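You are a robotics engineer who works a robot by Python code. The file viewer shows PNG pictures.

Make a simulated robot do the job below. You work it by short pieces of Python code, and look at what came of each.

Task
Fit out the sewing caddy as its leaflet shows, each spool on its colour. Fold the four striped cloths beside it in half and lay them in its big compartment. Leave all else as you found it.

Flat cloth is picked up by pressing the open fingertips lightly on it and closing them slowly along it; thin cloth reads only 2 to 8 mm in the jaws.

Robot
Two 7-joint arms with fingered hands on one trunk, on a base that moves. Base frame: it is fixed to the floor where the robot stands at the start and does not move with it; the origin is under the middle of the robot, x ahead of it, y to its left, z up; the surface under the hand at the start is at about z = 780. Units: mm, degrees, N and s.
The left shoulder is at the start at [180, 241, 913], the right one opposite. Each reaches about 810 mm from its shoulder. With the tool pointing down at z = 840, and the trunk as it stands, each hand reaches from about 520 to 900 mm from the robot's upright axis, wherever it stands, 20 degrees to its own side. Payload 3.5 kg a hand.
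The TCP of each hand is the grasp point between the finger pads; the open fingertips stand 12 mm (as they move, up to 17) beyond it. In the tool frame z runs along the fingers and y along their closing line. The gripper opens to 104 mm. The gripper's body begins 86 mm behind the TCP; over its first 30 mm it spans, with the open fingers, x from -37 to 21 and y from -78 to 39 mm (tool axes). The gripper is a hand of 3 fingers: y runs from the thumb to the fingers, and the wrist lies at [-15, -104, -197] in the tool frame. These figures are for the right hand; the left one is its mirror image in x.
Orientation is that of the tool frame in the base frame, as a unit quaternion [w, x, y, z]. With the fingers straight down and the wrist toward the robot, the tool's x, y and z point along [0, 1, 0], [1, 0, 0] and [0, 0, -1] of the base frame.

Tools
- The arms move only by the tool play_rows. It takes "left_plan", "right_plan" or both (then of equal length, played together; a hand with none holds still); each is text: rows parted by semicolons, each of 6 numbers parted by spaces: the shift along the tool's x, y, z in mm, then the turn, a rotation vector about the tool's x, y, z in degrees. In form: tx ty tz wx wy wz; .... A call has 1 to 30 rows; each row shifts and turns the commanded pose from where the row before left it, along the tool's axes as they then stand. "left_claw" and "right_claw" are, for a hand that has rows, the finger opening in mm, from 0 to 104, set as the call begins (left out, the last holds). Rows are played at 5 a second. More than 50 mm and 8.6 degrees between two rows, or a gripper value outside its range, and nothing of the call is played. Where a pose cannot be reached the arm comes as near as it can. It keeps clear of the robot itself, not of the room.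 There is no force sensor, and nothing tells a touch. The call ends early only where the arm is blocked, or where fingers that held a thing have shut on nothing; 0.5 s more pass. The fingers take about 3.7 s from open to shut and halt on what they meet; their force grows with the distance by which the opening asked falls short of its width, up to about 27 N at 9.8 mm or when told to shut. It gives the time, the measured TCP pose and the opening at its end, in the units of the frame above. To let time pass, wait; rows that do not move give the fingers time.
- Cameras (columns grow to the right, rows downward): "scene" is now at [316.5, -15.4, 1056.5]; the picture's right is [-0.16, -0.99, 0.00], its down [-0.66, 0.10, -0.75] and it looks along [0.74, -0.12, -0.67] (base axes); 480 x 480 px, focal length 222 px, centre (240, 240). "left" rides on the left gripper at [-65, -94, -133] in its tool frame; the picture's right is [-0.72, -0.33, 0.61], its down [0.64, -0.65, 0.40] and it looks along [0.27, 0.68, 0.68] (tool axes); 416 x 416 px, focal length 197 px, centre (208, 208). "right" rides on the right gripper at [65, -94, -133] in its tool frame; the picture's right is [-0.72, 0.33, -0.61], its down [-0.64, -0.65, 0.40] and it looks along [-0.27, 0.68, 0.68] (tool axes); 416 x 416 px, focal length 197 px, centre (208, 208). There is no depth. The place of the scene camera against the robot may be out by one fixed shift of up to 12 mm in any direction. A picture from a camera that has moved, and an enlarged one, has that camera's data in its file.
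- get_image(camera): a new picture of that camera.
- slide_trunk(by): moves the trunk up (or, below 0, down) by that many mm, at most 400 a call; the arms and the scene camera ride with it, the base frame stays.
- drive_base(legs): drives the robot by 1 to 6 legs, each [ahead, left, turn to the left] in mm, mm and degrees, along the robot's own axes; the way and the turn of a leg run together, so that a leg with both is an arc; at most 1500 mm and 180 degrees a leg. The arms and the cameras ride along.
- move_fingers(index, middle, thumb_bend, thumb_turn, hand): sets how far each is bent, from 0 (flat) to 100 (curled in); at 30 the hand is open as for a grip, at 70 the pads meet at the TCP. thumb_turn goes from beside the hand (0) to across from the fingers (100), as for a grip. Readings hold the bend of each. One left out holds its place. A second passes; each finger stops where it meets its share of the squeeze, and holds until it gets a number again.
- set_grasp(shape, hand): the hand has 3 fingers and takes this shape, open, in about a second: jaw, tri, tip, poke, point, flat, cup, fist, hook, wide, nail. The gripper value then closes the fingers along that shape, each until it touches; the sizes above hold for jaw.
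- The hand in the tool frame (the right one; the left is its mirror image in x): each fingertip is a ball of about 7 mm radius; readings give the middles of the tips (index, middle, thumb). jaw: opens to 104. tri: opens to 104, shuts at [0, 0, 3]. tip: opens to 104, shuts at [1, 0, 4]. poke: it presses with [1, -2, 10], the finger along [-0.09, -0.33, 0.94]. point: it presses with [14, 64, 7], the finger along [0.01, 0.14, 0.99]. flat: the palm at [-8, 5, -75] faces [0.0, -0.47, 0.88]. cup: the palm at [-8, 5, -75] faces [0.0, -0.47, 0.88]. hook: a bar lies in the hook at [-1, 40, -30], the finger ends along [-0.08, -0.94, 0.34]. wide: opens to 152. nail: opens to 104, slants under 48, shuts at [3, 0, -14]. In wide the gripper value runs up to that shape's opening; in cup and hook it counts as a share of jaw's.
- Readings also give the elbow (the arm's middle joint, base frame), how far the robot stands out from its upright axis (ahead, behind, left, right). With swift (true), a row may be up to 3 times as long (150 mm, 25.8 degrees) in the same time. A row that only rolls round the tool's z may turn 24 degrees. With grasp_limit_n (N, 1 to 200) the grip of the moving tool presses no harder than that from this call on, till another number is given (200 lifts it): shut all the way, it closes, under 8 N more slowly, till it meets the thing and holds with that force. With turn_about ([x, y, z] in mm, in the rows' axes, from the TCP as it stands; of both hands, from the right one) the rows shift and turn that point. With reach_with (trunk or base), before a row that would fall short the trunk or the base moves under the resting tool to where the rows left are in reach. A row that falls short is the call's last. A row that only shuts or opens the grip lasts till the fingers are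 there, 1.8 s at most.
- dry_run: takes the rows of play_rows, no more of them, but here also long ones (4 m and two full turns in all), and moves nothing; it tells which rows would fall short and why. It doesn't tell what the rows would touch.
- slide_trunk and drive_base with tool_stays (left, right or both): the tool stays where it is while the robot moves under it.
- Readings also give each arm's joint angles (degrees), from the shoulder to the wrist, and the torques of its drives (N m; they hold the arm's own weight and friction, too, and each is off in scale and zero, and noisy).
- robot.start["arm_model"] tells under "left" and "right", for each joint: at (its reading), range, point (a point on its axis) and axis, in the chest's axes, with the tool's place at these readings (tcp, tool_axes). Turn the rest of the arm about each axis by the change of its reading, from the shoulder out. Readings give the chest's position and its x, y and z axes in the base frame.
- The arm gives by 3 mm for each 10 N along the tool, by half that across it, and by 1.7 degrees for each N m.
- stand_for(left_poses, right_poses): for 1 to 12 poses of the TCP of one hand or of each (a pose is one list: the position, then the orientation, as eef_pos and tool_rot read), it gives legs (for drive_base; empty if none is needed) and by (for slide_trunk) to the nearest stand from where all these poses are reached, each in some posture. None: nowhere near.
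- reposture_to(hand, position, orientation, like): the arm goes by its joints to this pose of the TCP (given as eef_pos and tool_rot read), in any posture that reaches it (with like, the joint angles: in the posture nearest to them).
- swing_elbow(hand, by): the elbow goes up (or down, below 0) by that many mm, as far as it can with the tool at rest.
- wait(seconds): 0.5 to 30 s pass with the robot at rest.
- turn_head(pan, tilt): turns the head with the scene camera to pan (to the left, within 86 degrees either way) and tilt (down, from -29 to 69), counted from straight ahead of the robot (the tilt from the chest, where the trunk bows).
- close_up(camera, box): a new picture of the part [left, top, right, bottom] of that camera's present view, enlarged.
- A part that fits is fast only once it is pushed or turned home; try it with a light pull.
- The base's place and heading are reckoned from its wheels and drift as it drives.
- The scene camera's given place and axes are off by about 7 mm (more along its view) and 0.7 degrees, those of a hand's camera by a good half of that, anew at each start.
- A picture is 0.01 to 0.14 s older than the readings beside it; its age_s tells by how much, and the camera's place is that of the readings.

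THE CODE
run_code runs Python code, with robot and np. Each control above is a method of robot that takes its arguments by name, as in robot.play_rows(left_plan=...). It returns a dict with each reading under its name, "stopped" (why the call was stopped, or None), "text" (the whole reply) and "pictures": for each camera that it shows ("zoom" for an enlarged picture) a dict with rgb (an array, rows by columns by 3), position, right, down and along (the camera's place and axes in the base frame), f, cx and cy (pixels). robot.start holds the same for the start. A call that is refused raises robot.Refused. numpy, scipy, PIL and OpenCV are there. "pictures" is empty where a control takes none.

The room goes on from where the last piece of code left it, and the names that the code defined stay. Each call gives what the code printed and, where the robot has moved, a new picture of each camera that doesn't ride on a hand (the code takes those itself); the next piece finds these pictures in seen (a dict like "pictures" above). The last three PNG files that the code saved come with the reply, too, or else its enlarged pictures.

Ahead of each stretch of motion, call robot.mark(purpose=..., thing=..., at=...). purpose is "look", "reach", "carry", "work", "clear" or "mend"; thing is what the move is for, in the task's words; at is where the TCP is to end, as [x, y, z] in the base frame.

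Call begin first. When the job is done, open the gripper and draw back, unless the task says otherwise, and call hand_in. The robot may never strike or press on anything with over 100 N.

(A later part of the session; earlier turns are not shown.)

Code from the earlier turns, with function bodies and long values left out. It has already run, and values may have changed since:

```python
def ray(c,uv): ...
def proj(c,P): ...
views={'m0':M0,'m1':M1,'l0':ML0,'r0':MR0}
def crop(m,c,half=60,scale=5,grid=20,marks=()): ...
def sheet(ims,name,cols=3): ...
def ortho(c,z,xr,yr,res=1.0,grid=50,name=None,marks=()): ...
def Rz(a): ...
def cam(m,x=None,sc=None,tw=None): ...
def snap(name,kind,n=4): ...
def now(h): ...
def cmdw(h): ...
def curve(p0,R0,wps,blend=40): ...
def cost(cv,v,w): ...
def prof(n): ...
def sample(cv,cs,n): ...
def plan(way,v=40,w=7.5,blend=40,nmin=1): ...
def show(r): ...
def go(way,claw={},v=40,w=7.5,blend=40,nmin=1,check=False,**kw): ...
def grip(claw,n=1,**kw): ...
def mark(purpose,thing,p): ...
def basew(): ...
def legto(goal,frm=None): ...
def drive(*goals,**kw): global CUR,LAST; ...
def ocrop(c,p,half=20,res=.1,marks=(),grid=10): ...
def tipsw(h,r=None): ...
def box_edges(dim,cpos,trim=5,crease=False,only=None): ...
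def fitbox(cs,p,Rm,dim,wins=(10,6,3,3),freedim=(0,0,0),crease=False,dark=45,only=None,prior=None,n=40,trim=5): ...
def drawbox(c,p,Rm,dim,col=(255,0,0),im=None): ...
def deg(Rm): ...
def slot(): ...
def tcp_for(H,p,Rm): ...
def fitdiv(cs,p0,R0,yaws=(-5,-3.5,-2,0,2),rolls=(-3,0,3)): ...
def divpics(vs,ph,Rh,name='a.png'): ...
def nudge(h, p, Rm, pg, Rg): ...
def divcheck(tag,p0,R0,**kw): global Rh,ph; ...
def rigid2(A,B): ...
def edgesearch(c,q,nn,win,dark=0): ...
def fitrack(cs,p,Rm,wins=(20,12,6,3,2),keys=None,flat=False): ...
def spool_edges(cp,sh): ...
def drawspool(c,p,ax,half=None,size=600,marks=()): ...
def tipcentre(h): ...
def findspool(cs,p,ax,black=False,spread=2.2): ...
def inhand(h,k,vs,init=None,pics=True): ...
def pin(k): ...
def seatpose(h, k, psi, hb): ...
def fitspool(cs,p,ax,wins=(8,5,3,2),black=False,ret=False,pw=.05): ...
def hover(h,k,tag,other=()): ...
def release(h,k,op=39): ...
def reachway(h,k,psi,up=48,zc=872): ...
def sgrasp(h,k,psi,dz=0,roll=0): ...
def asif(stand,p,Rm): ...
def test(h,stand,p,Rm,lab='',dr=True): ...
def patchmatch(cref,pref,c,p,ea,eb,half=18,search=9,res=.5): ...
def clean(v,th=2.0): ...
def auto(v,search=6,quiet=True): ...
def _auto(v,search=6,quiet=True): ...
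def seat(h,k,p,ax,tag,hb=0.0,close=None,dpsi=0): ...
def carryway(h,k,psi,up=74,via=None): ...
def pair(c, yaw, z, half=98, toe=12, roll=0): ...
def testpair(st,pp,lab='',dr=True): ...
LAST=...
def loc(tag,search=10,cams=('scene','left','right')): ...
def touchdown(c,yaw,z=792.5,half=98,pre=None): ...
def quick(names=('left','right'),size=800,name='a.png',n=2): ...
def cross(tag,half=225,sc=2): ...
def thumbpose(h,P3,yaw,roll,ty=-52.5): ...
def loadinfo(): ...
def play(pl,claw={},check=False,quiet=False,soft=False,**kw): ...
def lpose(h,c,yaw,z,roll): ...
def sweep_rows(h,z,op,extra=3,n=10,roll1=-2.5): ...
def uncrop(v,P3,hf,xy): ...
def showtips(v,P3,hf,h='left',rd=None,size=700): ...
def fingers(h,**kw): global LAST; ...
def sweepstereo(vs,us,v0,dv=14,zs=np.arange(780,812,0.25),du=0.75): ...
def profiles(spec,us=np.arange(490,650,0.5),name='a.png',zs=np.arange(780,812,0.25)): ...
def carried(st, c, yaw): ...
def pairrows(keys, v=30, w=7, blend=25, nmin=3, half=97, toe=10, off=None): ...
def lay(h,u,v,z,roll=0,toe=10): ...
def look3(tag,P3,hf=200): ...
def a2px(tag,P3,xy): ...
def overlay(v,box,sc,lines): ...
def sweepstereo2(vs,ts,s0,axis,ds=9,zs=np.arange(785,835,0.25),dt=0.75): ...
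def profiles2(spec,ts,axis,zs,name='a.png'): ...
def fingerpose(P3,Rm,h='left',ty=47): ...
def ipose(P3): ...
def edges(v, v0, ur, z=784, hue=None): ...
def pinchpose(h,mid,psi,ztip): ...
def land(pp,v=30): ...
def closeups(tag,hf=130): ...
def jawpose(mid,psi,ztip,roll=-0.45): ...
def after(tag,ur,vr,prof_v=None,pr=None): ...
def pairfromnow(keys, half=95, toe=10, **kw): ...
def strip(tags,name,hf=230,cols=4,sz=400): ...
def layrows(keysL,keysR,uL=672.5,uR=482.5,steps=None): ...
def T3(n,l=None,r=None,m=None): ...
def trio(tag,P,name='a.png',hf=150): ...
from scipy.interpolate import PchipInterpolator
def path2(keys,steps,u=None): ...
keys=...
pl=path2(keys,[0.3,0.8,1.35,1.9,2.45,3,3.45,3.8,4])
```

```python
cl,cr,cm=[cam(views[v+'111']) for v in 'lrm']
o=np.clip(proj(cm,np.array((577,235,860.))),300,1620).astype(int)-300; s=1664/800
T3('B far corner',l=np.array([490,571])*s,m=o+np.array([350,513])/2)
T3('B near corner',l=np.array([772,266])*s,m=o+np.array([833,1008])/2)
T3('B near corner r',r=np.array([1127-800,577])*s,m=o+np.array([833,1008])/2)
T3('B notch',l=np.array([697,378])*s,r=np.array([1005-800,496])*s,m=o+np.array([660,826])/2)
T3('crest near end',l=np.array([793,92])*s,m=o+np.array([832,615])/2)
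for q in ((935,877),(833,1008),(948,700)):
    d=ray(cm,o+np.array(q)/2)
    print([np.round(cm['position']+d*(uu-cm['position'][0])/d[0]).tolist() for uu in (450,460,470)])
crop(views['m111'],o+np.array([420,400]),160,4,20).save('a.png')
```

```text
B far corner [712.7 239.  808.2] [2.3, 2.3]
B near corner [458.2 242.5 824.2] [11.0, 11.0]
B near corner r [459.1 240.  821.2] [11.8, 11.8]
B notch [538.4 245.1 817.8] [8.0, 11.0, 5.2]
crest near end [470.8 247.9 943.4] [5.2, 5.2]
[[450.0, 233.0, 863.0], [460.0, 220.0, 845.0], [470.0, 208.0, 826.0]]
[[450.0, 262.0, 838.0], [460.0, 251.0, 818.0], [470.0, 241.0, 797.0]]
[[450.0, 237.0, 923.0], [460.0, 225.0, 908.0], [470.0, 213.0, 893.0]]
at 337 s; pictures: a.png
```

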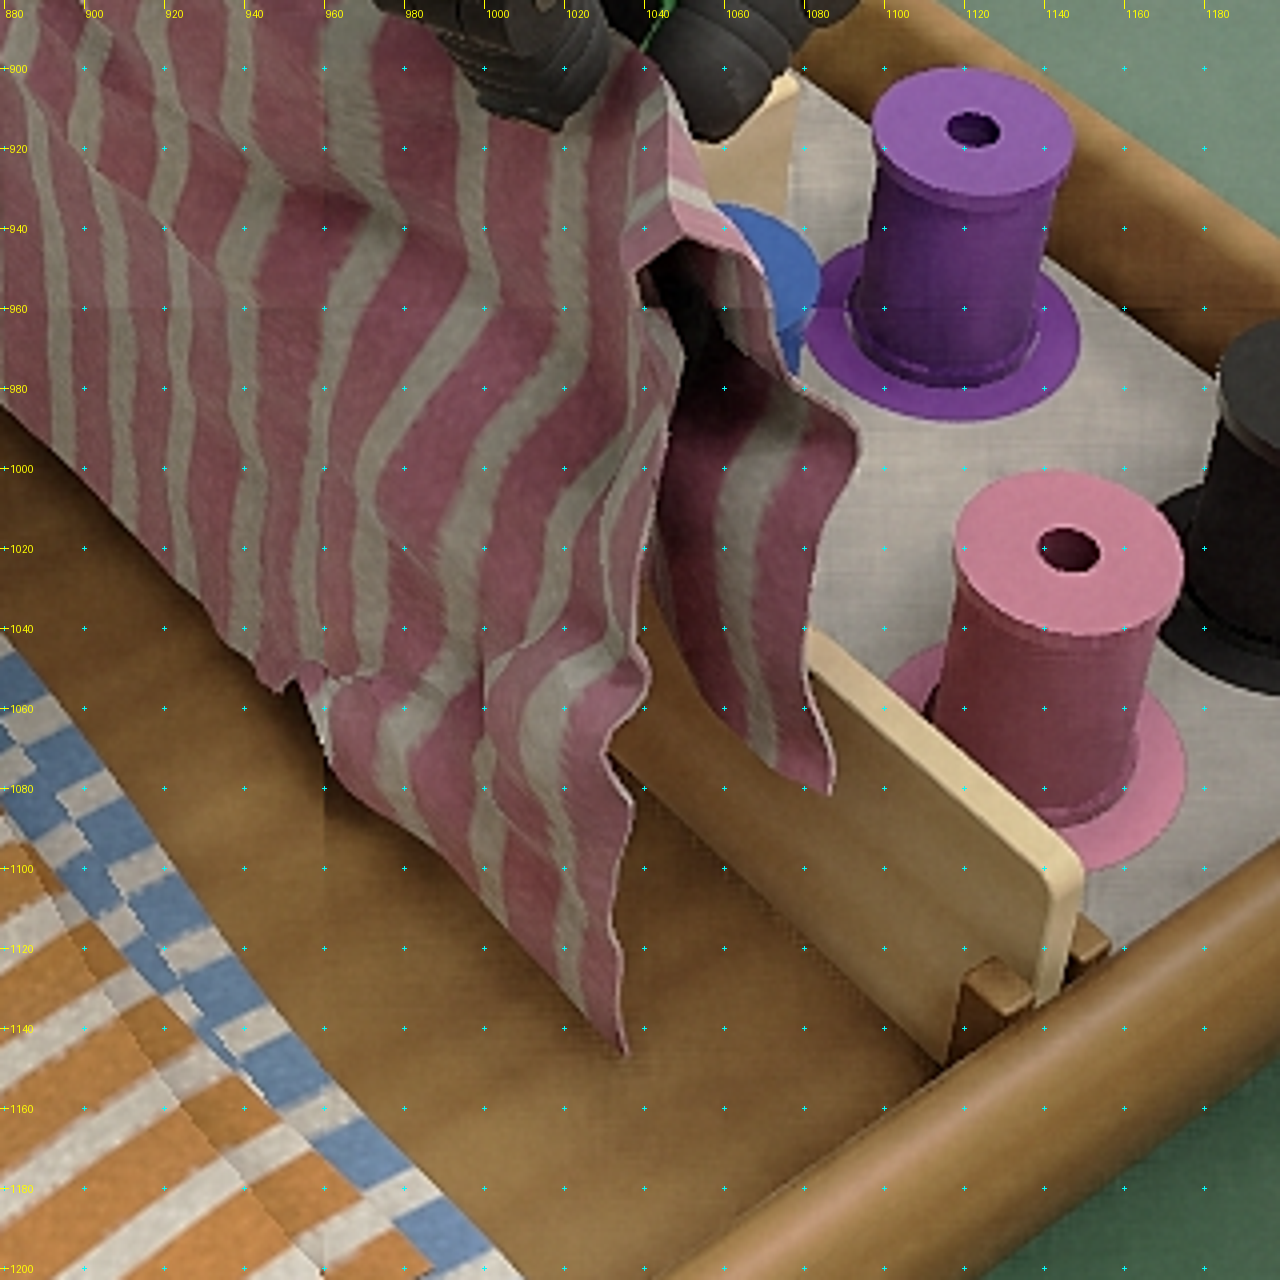

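```python
ks=[(223,925,0),(233,899,0),(261,868,-2),(299,838,-5),(336,817,-7)]
keys={'left':[(671.5,*k_) for k_ in ks],'right':[(501,*k_) for k_ in ks]}
pl=path2(keys,[0.4,1,1.5,2,2.45,2.9,3.35,3.8,4.25,4.68,5])
if play(pl,check=True):
    mark('carry','pink cloth',(586,336,817))
    play(pl,soft=True)
    cross('112',300,1)
    sheet([ortho(cam(views[v+'112']),797,(420,740),(190,420),0.44,grid=50) for v in'mlr'],'c.png',3)
```

```text
11 rows: ['every row is in reach']
t 339.6 stop None
 left [671.5 335.6 817.1] err [-0.  -0.4  0.1] [ 0.  -0.2  0.1] open 0.0 q [86, 49, -67, 96, 90, -56, -21]
 right [500.1 335.4 817.5] err [-0.9 -0.6  0.5] [-0.1  0.2 -0.2] open 0.3 q [113, -14, -101, 92, -109, 115, -37] left joints allow a turn about the tool's z of: [140.0, -190.0] right joints allow a turn about the tool's z of: [40.0, -120.0]
at 340 s; pictures: scene, a.png, c.png
```

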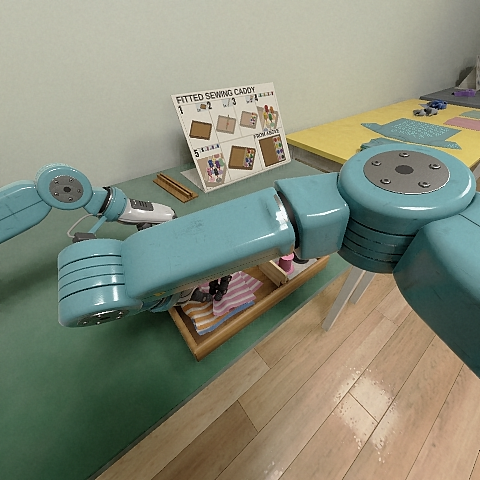

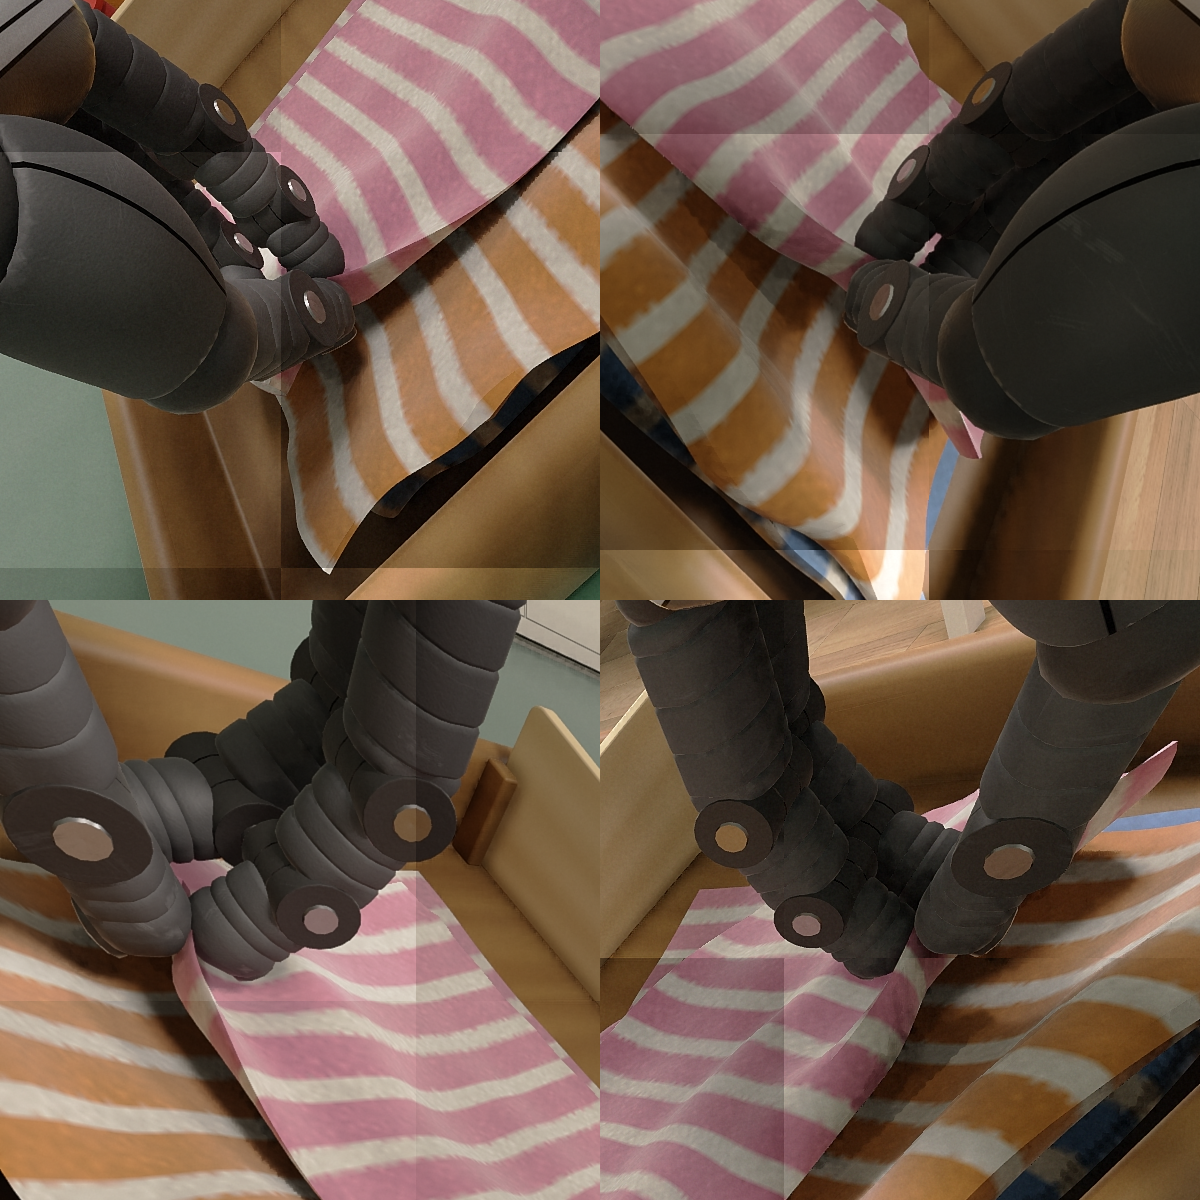

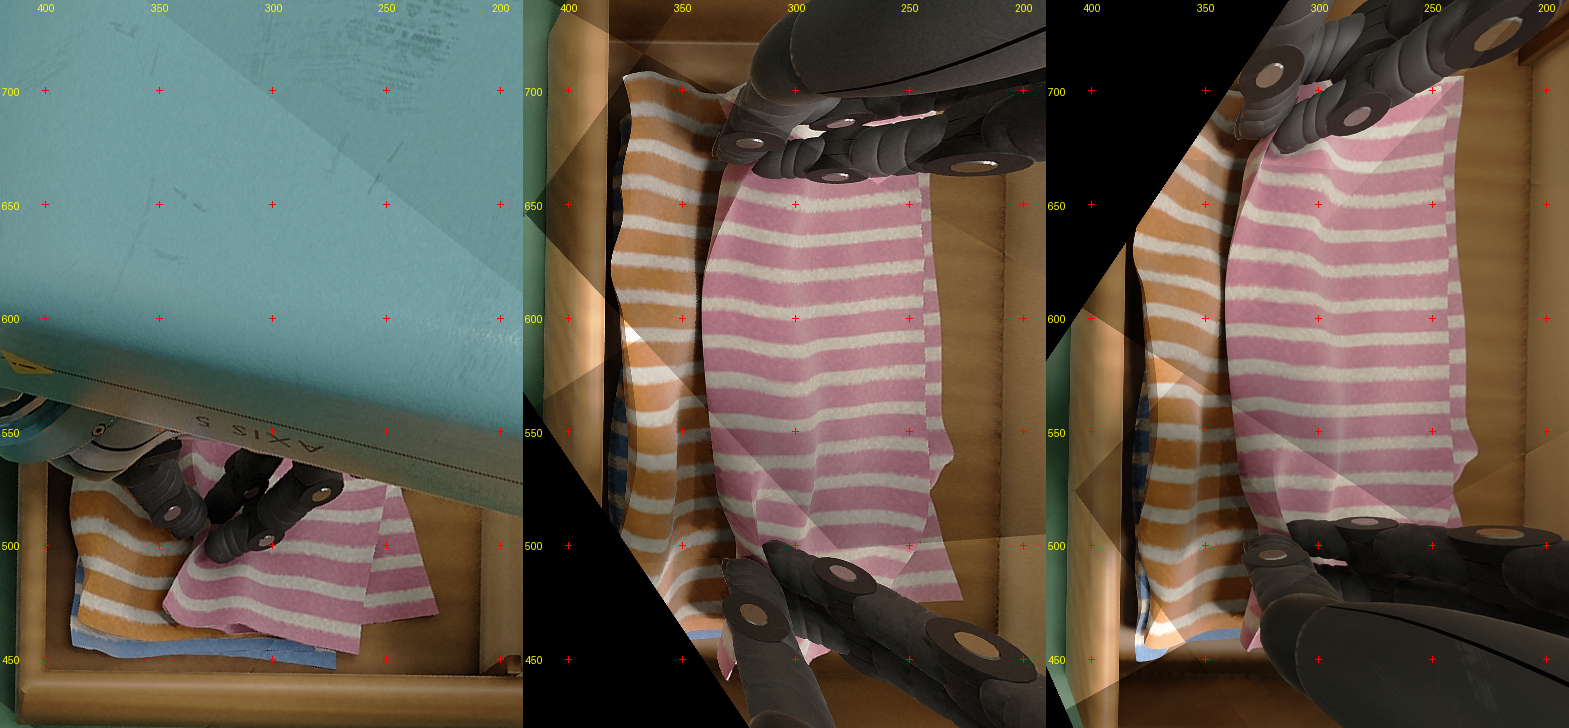

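```python
P=np.array([475,280,803.])
c=cam(views['m112']); crop(views['m112'],proj(c,P),130,5,20).save('a.png')
c=cam(views['l112']); crop(views['l112'],np.clip(proj(c,P),200,1464),200,3,20).save('b.png')
profiles2([(('l112','r112'),u) for u in (525,560,600)],np.arange(225,385,0.5),1,np.arange(788,826,0.25),'c.png')
```

```text
at 340 s; pictures: a.png, b.png, c.png
```

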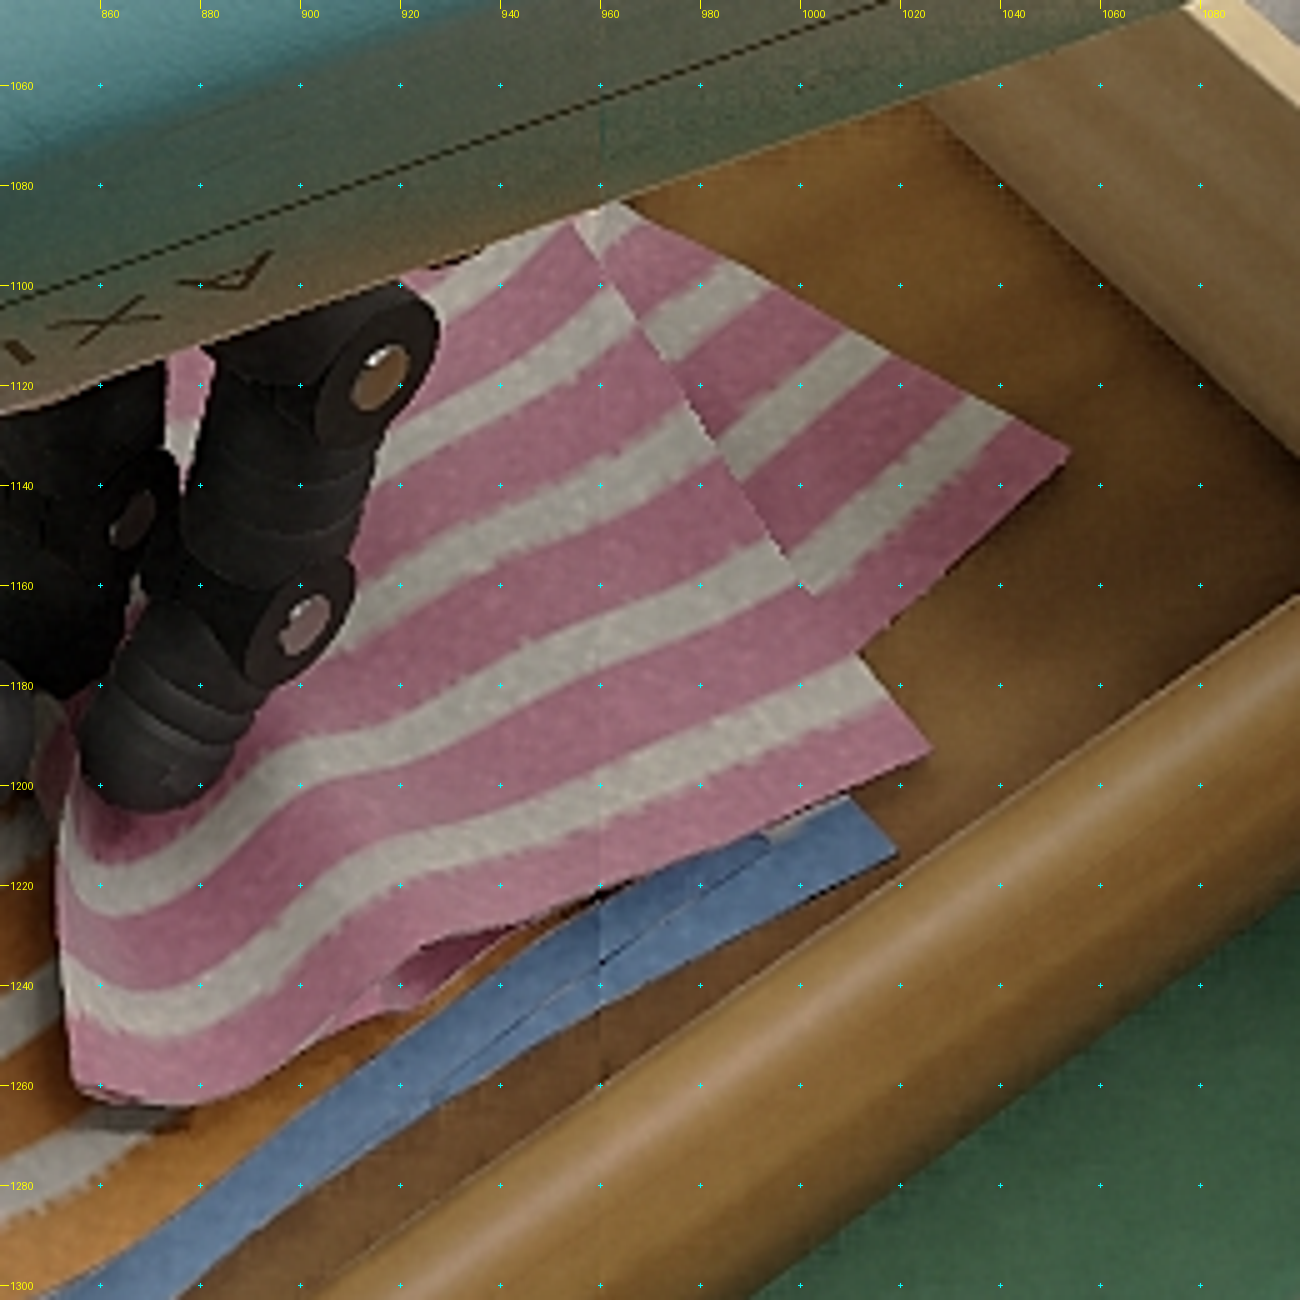

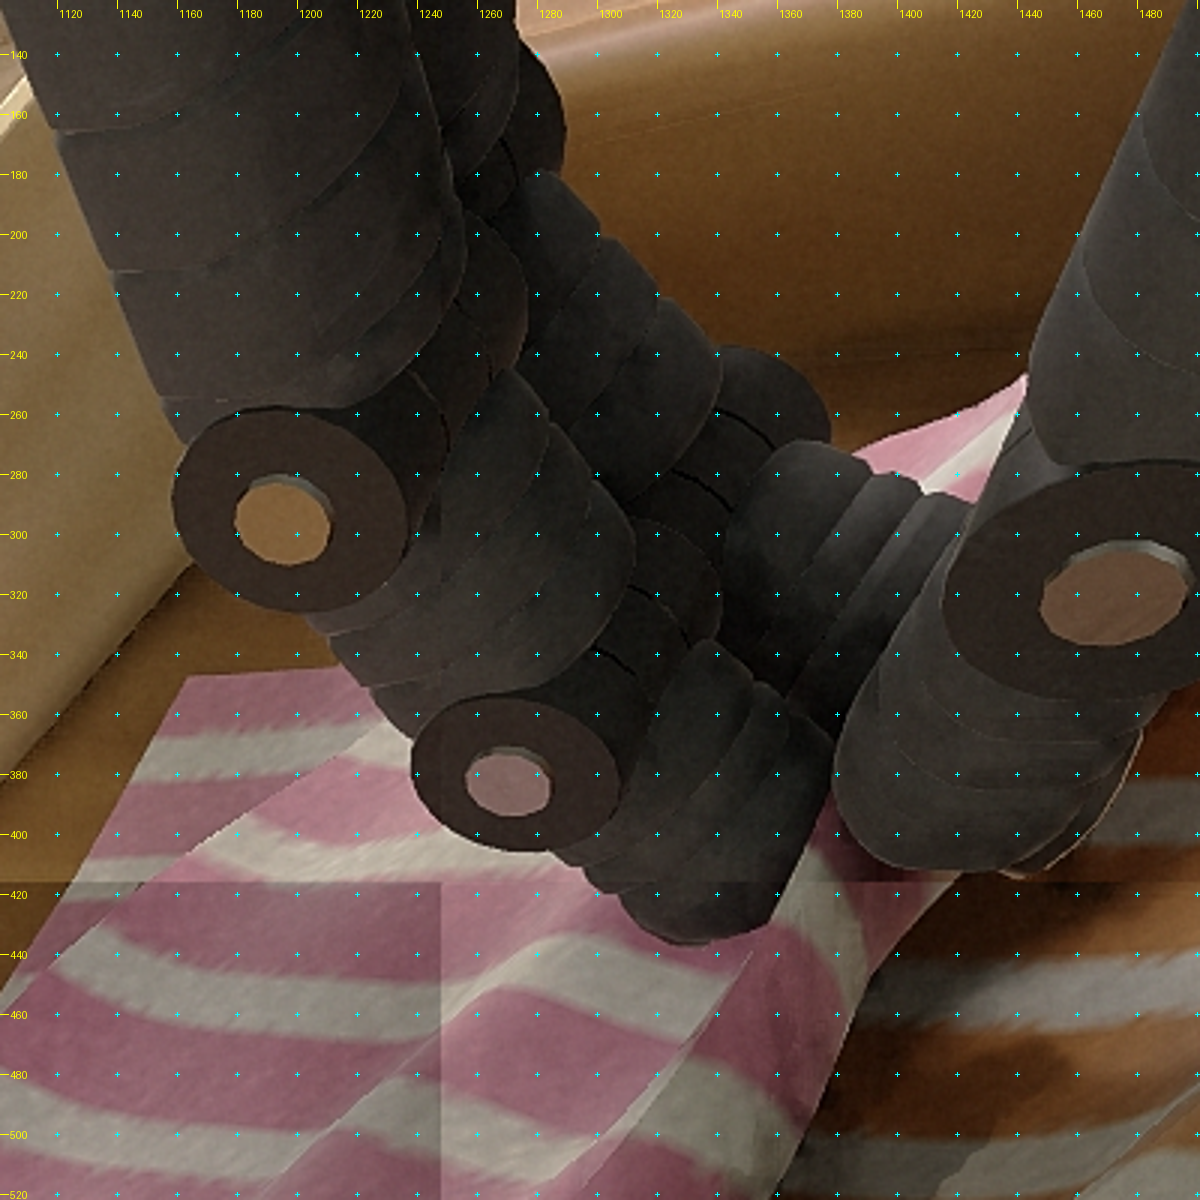

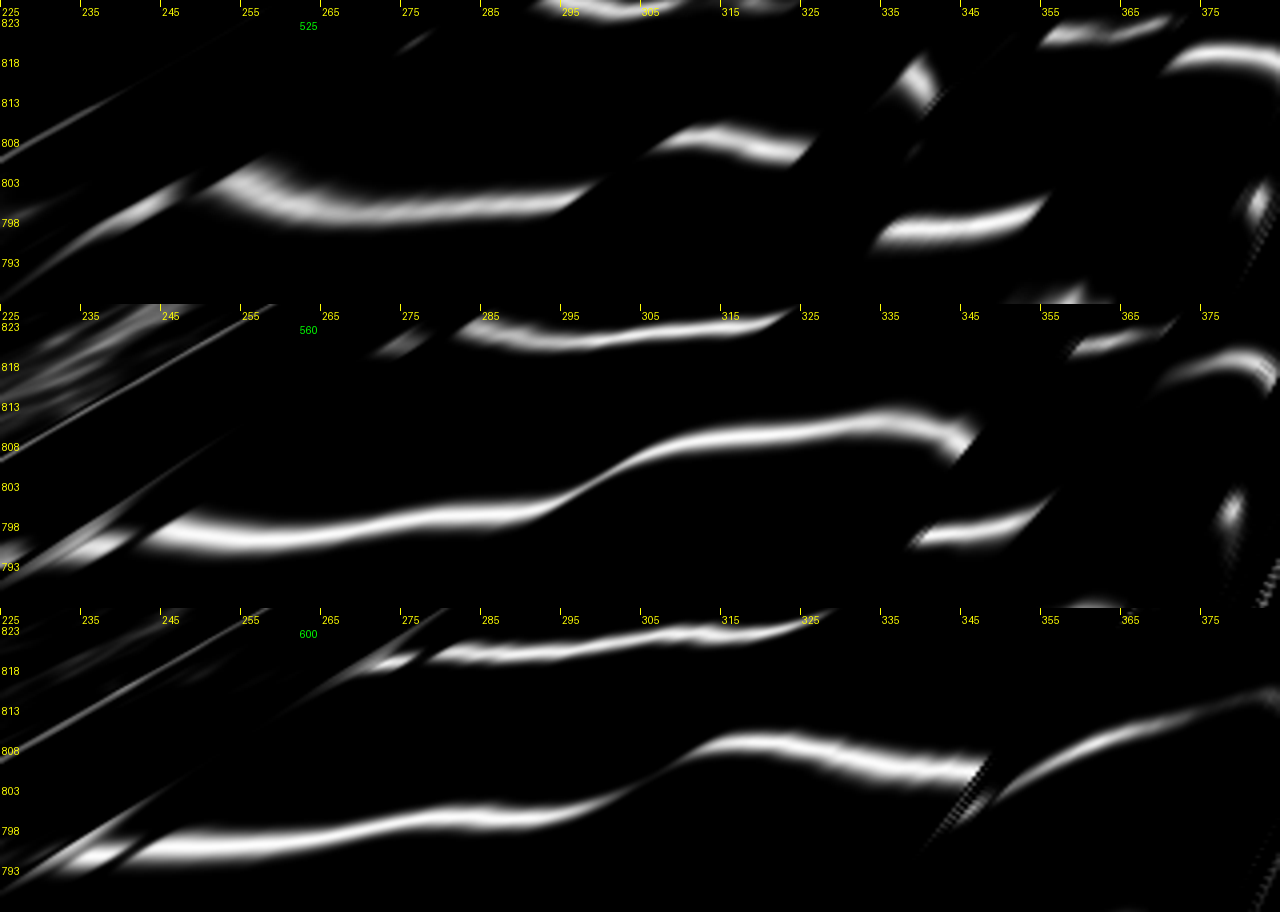

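```python
pl={'right':[lay('right',501+3*s,336-20*s,817-1.0*s,-7+3*s) for s in (0.15,0.42,0.75,1)]}
if play(pl,check=True):
    mark('work','pink cloth',(504,316,816))
    play(pl,soft=True)
    for v,k_ in(('m','scene'),('l','left'),('r','right')): snap(v+'113',k_)
    sheet([ortho(cam(views[v+'113']),797,(420,740),(190,420),0.44,grid=50) for v in'mlr'],'c.png',3)
    c=cam(views['m113']); crop(views['m113'],proj(c,np.array([475,280,803.])),130,4,20).save('a.png')
```

```text
4 rows: ['every row is in reach']
t 340.8 stop None
 left [671.4 335.3 817.4] err [-0.1 -0.7  0.4] [ 0.  -0.1 -0. ] open 0.0 q [86, 48, -67, 96, 90, -56, -21]
 right [503.5 314.6 816.6] err [-0.5 -1.4  0.6] [-0.1  0.  -0.2] open 0.3 q [113, -9, -100, 94, -109, 112, -39] right joints allow a turn about the tool's z of: [250.0, -120.0]
at 341 s; pictures: scene, c.png, a.png
```

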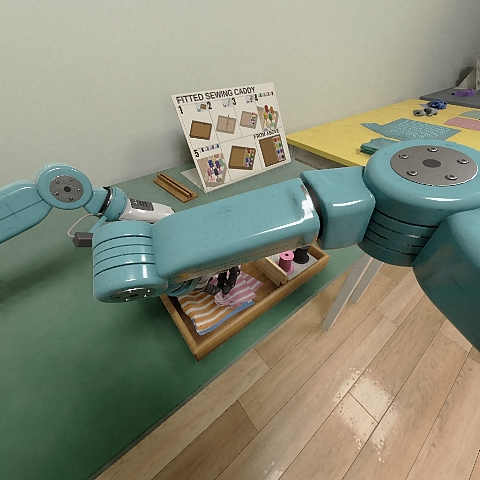

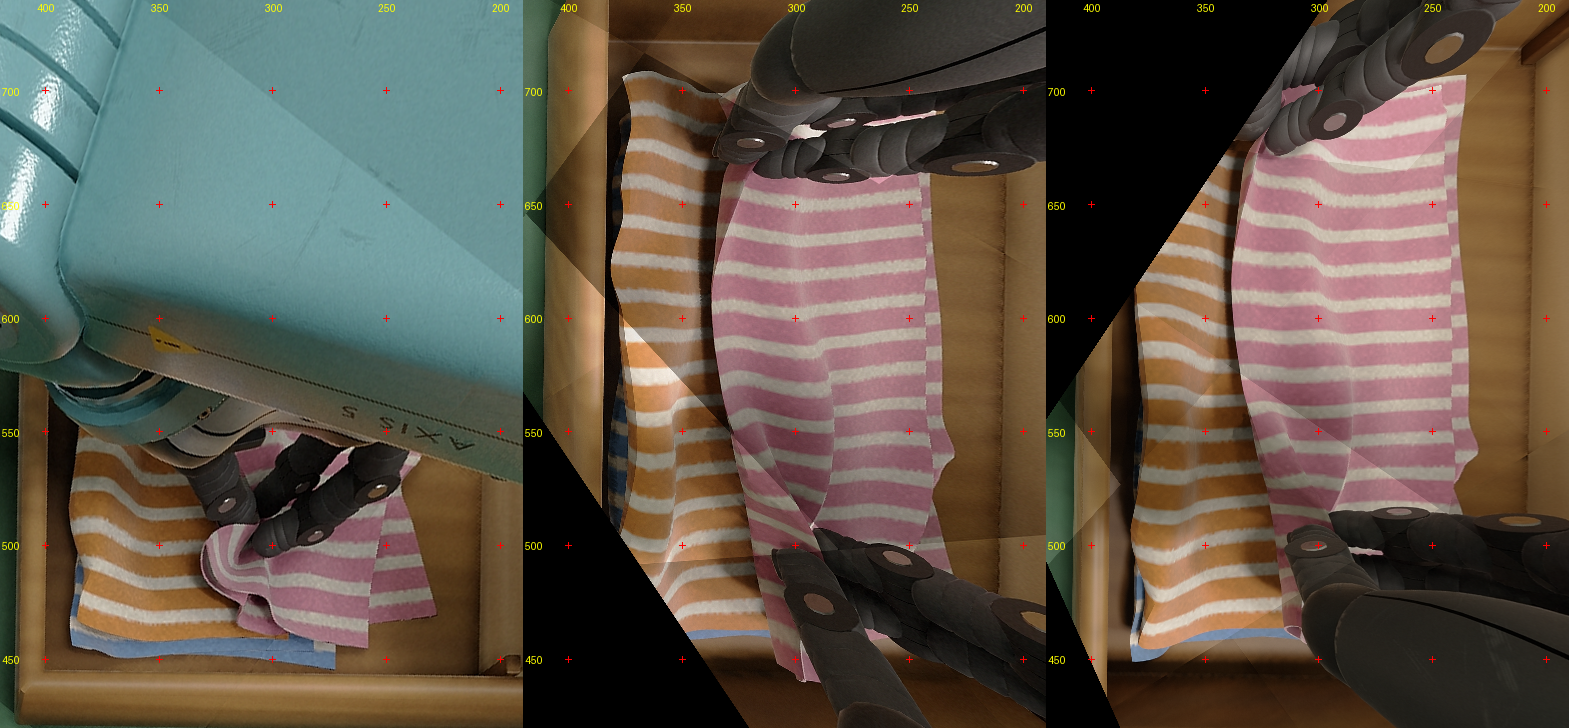

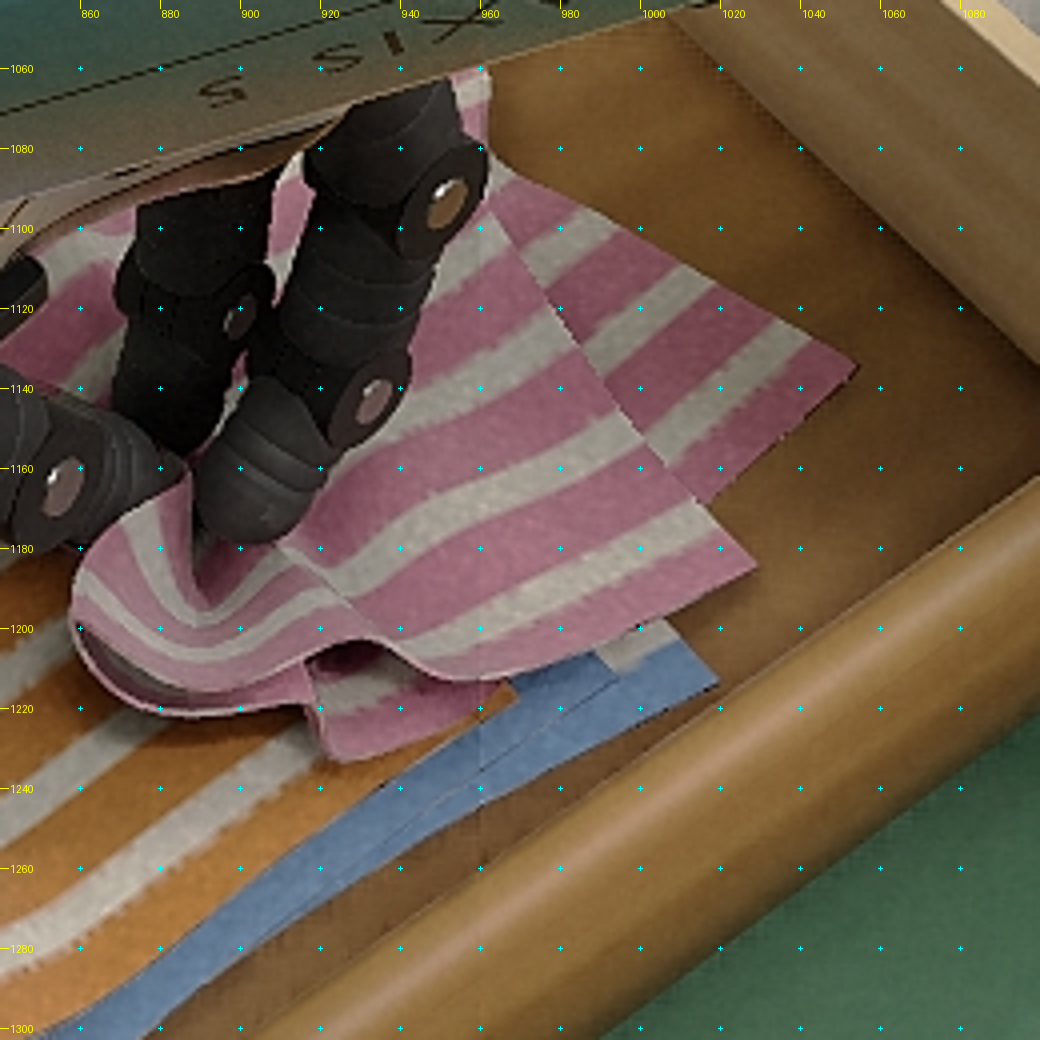

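```python
mark('work','pink cloth',(499,316,811))
play({'right':[lay('right',502,316,813,-2),lay('right',499,316,811.3,0)]},soft=True)
print(np.round(tipsw('right'),1).tolist())
fingers('right',index=42,middle=42)
print(np.round(tipsw('right'),1).tolist())
for v,k_ in(('m','scene'),('l','left'),('r','right')): snap(v+'114',k_)
sheet([ortho(cam(views[v+'114']),797,(420,740),(190,420),0.44,grid=50) for v in'mlr'],'c.png',3)
c=cam(views['m114']); crop(views['m114'],proj(c,np.array([475,280,803.])),130,4,20).save('a.png')
c=cam(views['l114']); crop(views['l114'],np.clip(proj(c,np.array([490,280,803.])),250,1414),250,2,0).save('b.png')
```

```text
t 341.6 stop None
 left [671.3 335.3 817.4] err [-0.2 -0.7  0.4] [ 0.  -0.1 -0. ] open 0.0 q [86, 48, -67, 96, 90, -56, -21]
 right [498.4 316.  812.3] err [-0.6 -0.   1. ] [-0.2 -0.2  0.1] open 0.3 q [112, -6, -99, 96, -109, 110, -38] right joints allow a turn about the tool's z of: [250.0, -110.0]
[[505.9, 303.9, 808.6], [489.5, 302.3, 808.8], [501.6, 316.9, 811.9]]
right t 343.0 None [46.0, 48.0, 75.0, 100.0] [[5.1, 36.4, 4.7], [-11.0, 35.1, 4.2], [2.8, 0.3, -1.1]] 21.7
[[509.9, 280.8, 807.6], [493.8, 279.3, 808.1], [501.4, 316.0, 813.2]]
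at 343 s; pictures: scene, c.png, a.png, b.png
```

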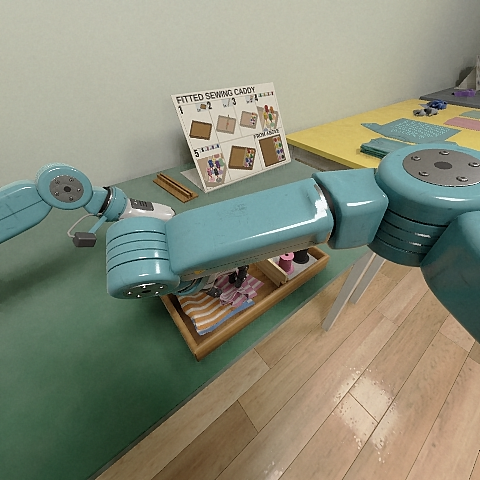

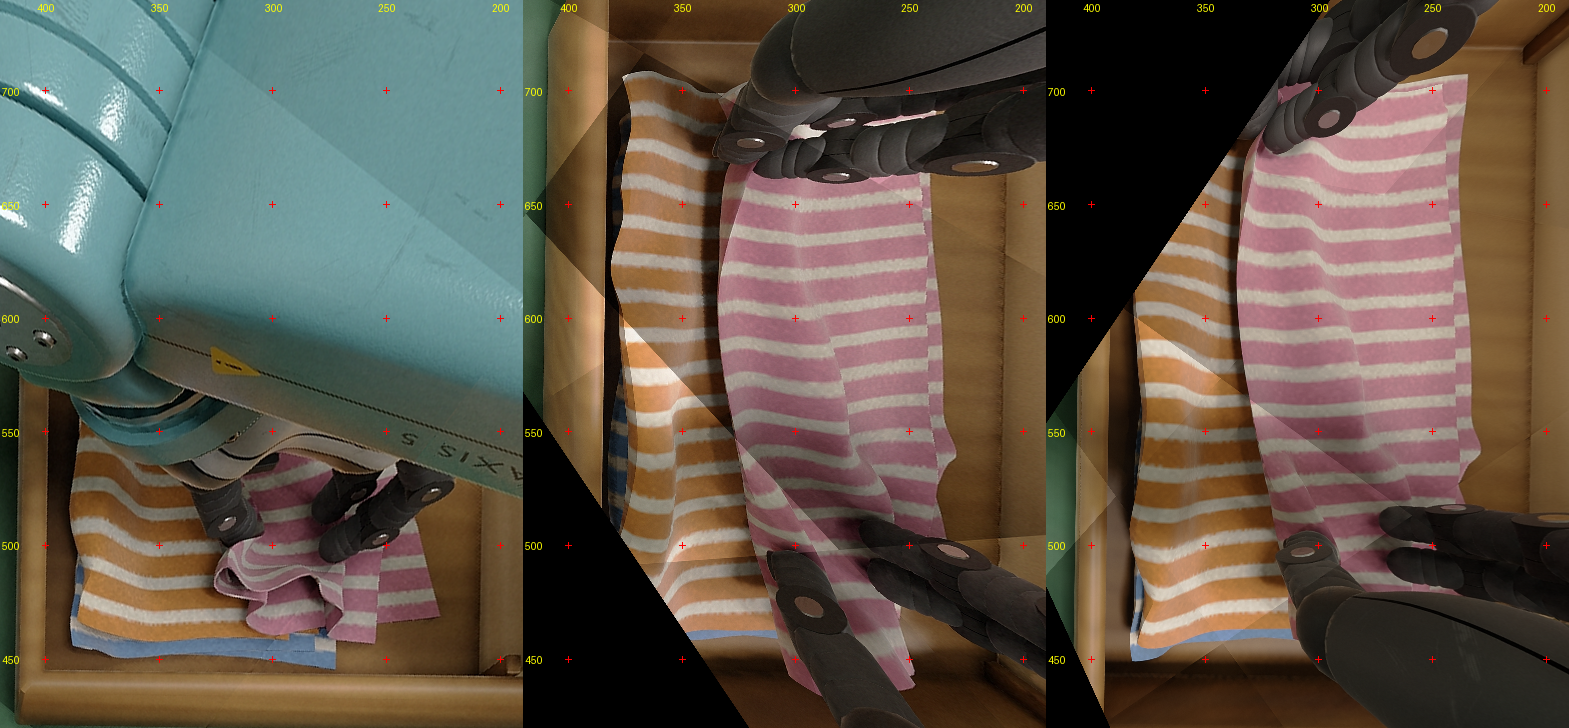

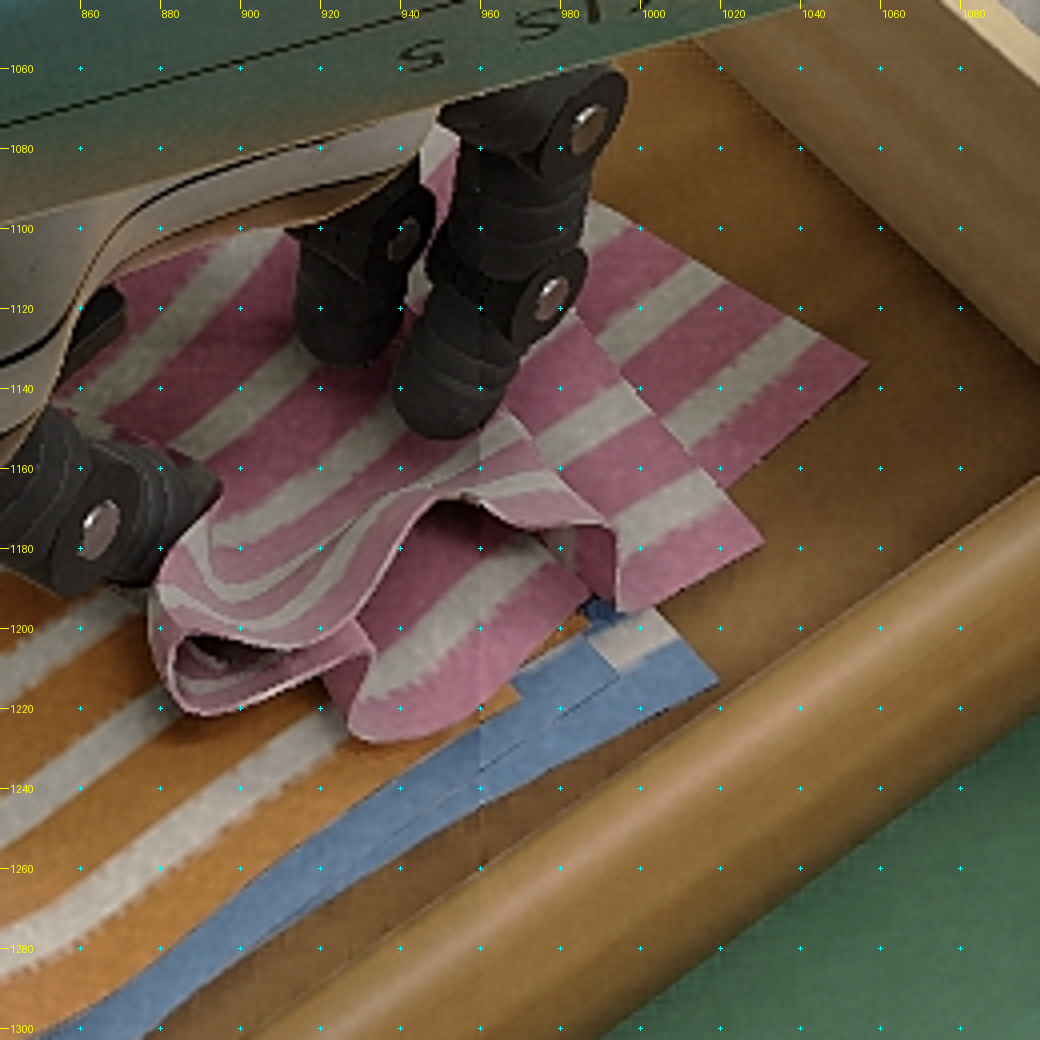

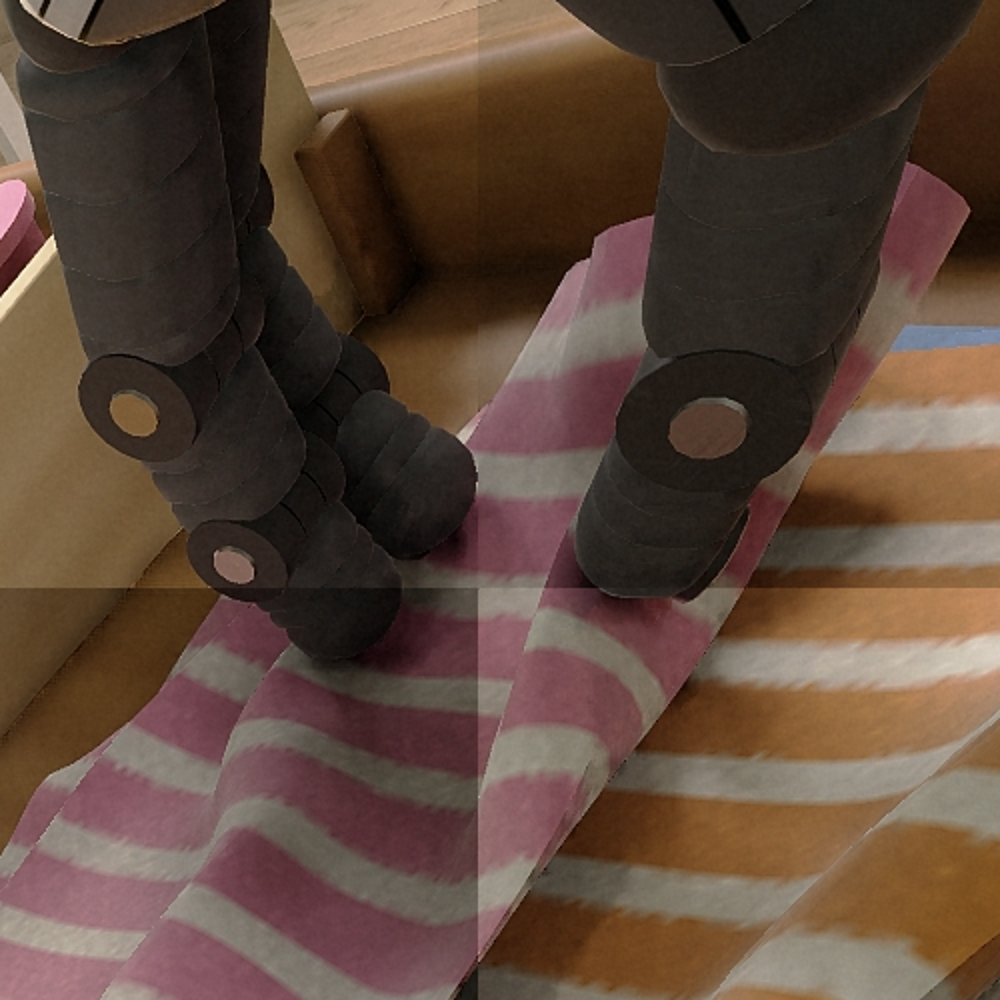

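```python
fingers('right',index=22,middle=22)
print(np.round(tipsw('right'),1).tolist())
for v,k_ in(('m','scene'),('l','left'),('r','right')): snap(v+'115',k_)
sheet([ortho(cam(views[v+'115']),797,(420,740),(190,420),0.44,grid=50) for v in'mlr'],'c.png',3)
c=cam(views['m115']); crop(views['m115'],proj(c,np.array([475,280,803.])),130,4,20).save('a.png')
```

```text
right t 344.7 None [27.0, 24.0, 78.0, 100.0] [[6.3, 65.1, 0.6], [-11.8, 69.7, 1.5], [3.4, 2.3, 0.0]] 47.7
[[516.0, 252.8, 811.9], [499.0, 245.1, 811.0], [502.3, 314.1, 812.1]]
at 345 s; pictures: scene, c.png, a.png
```

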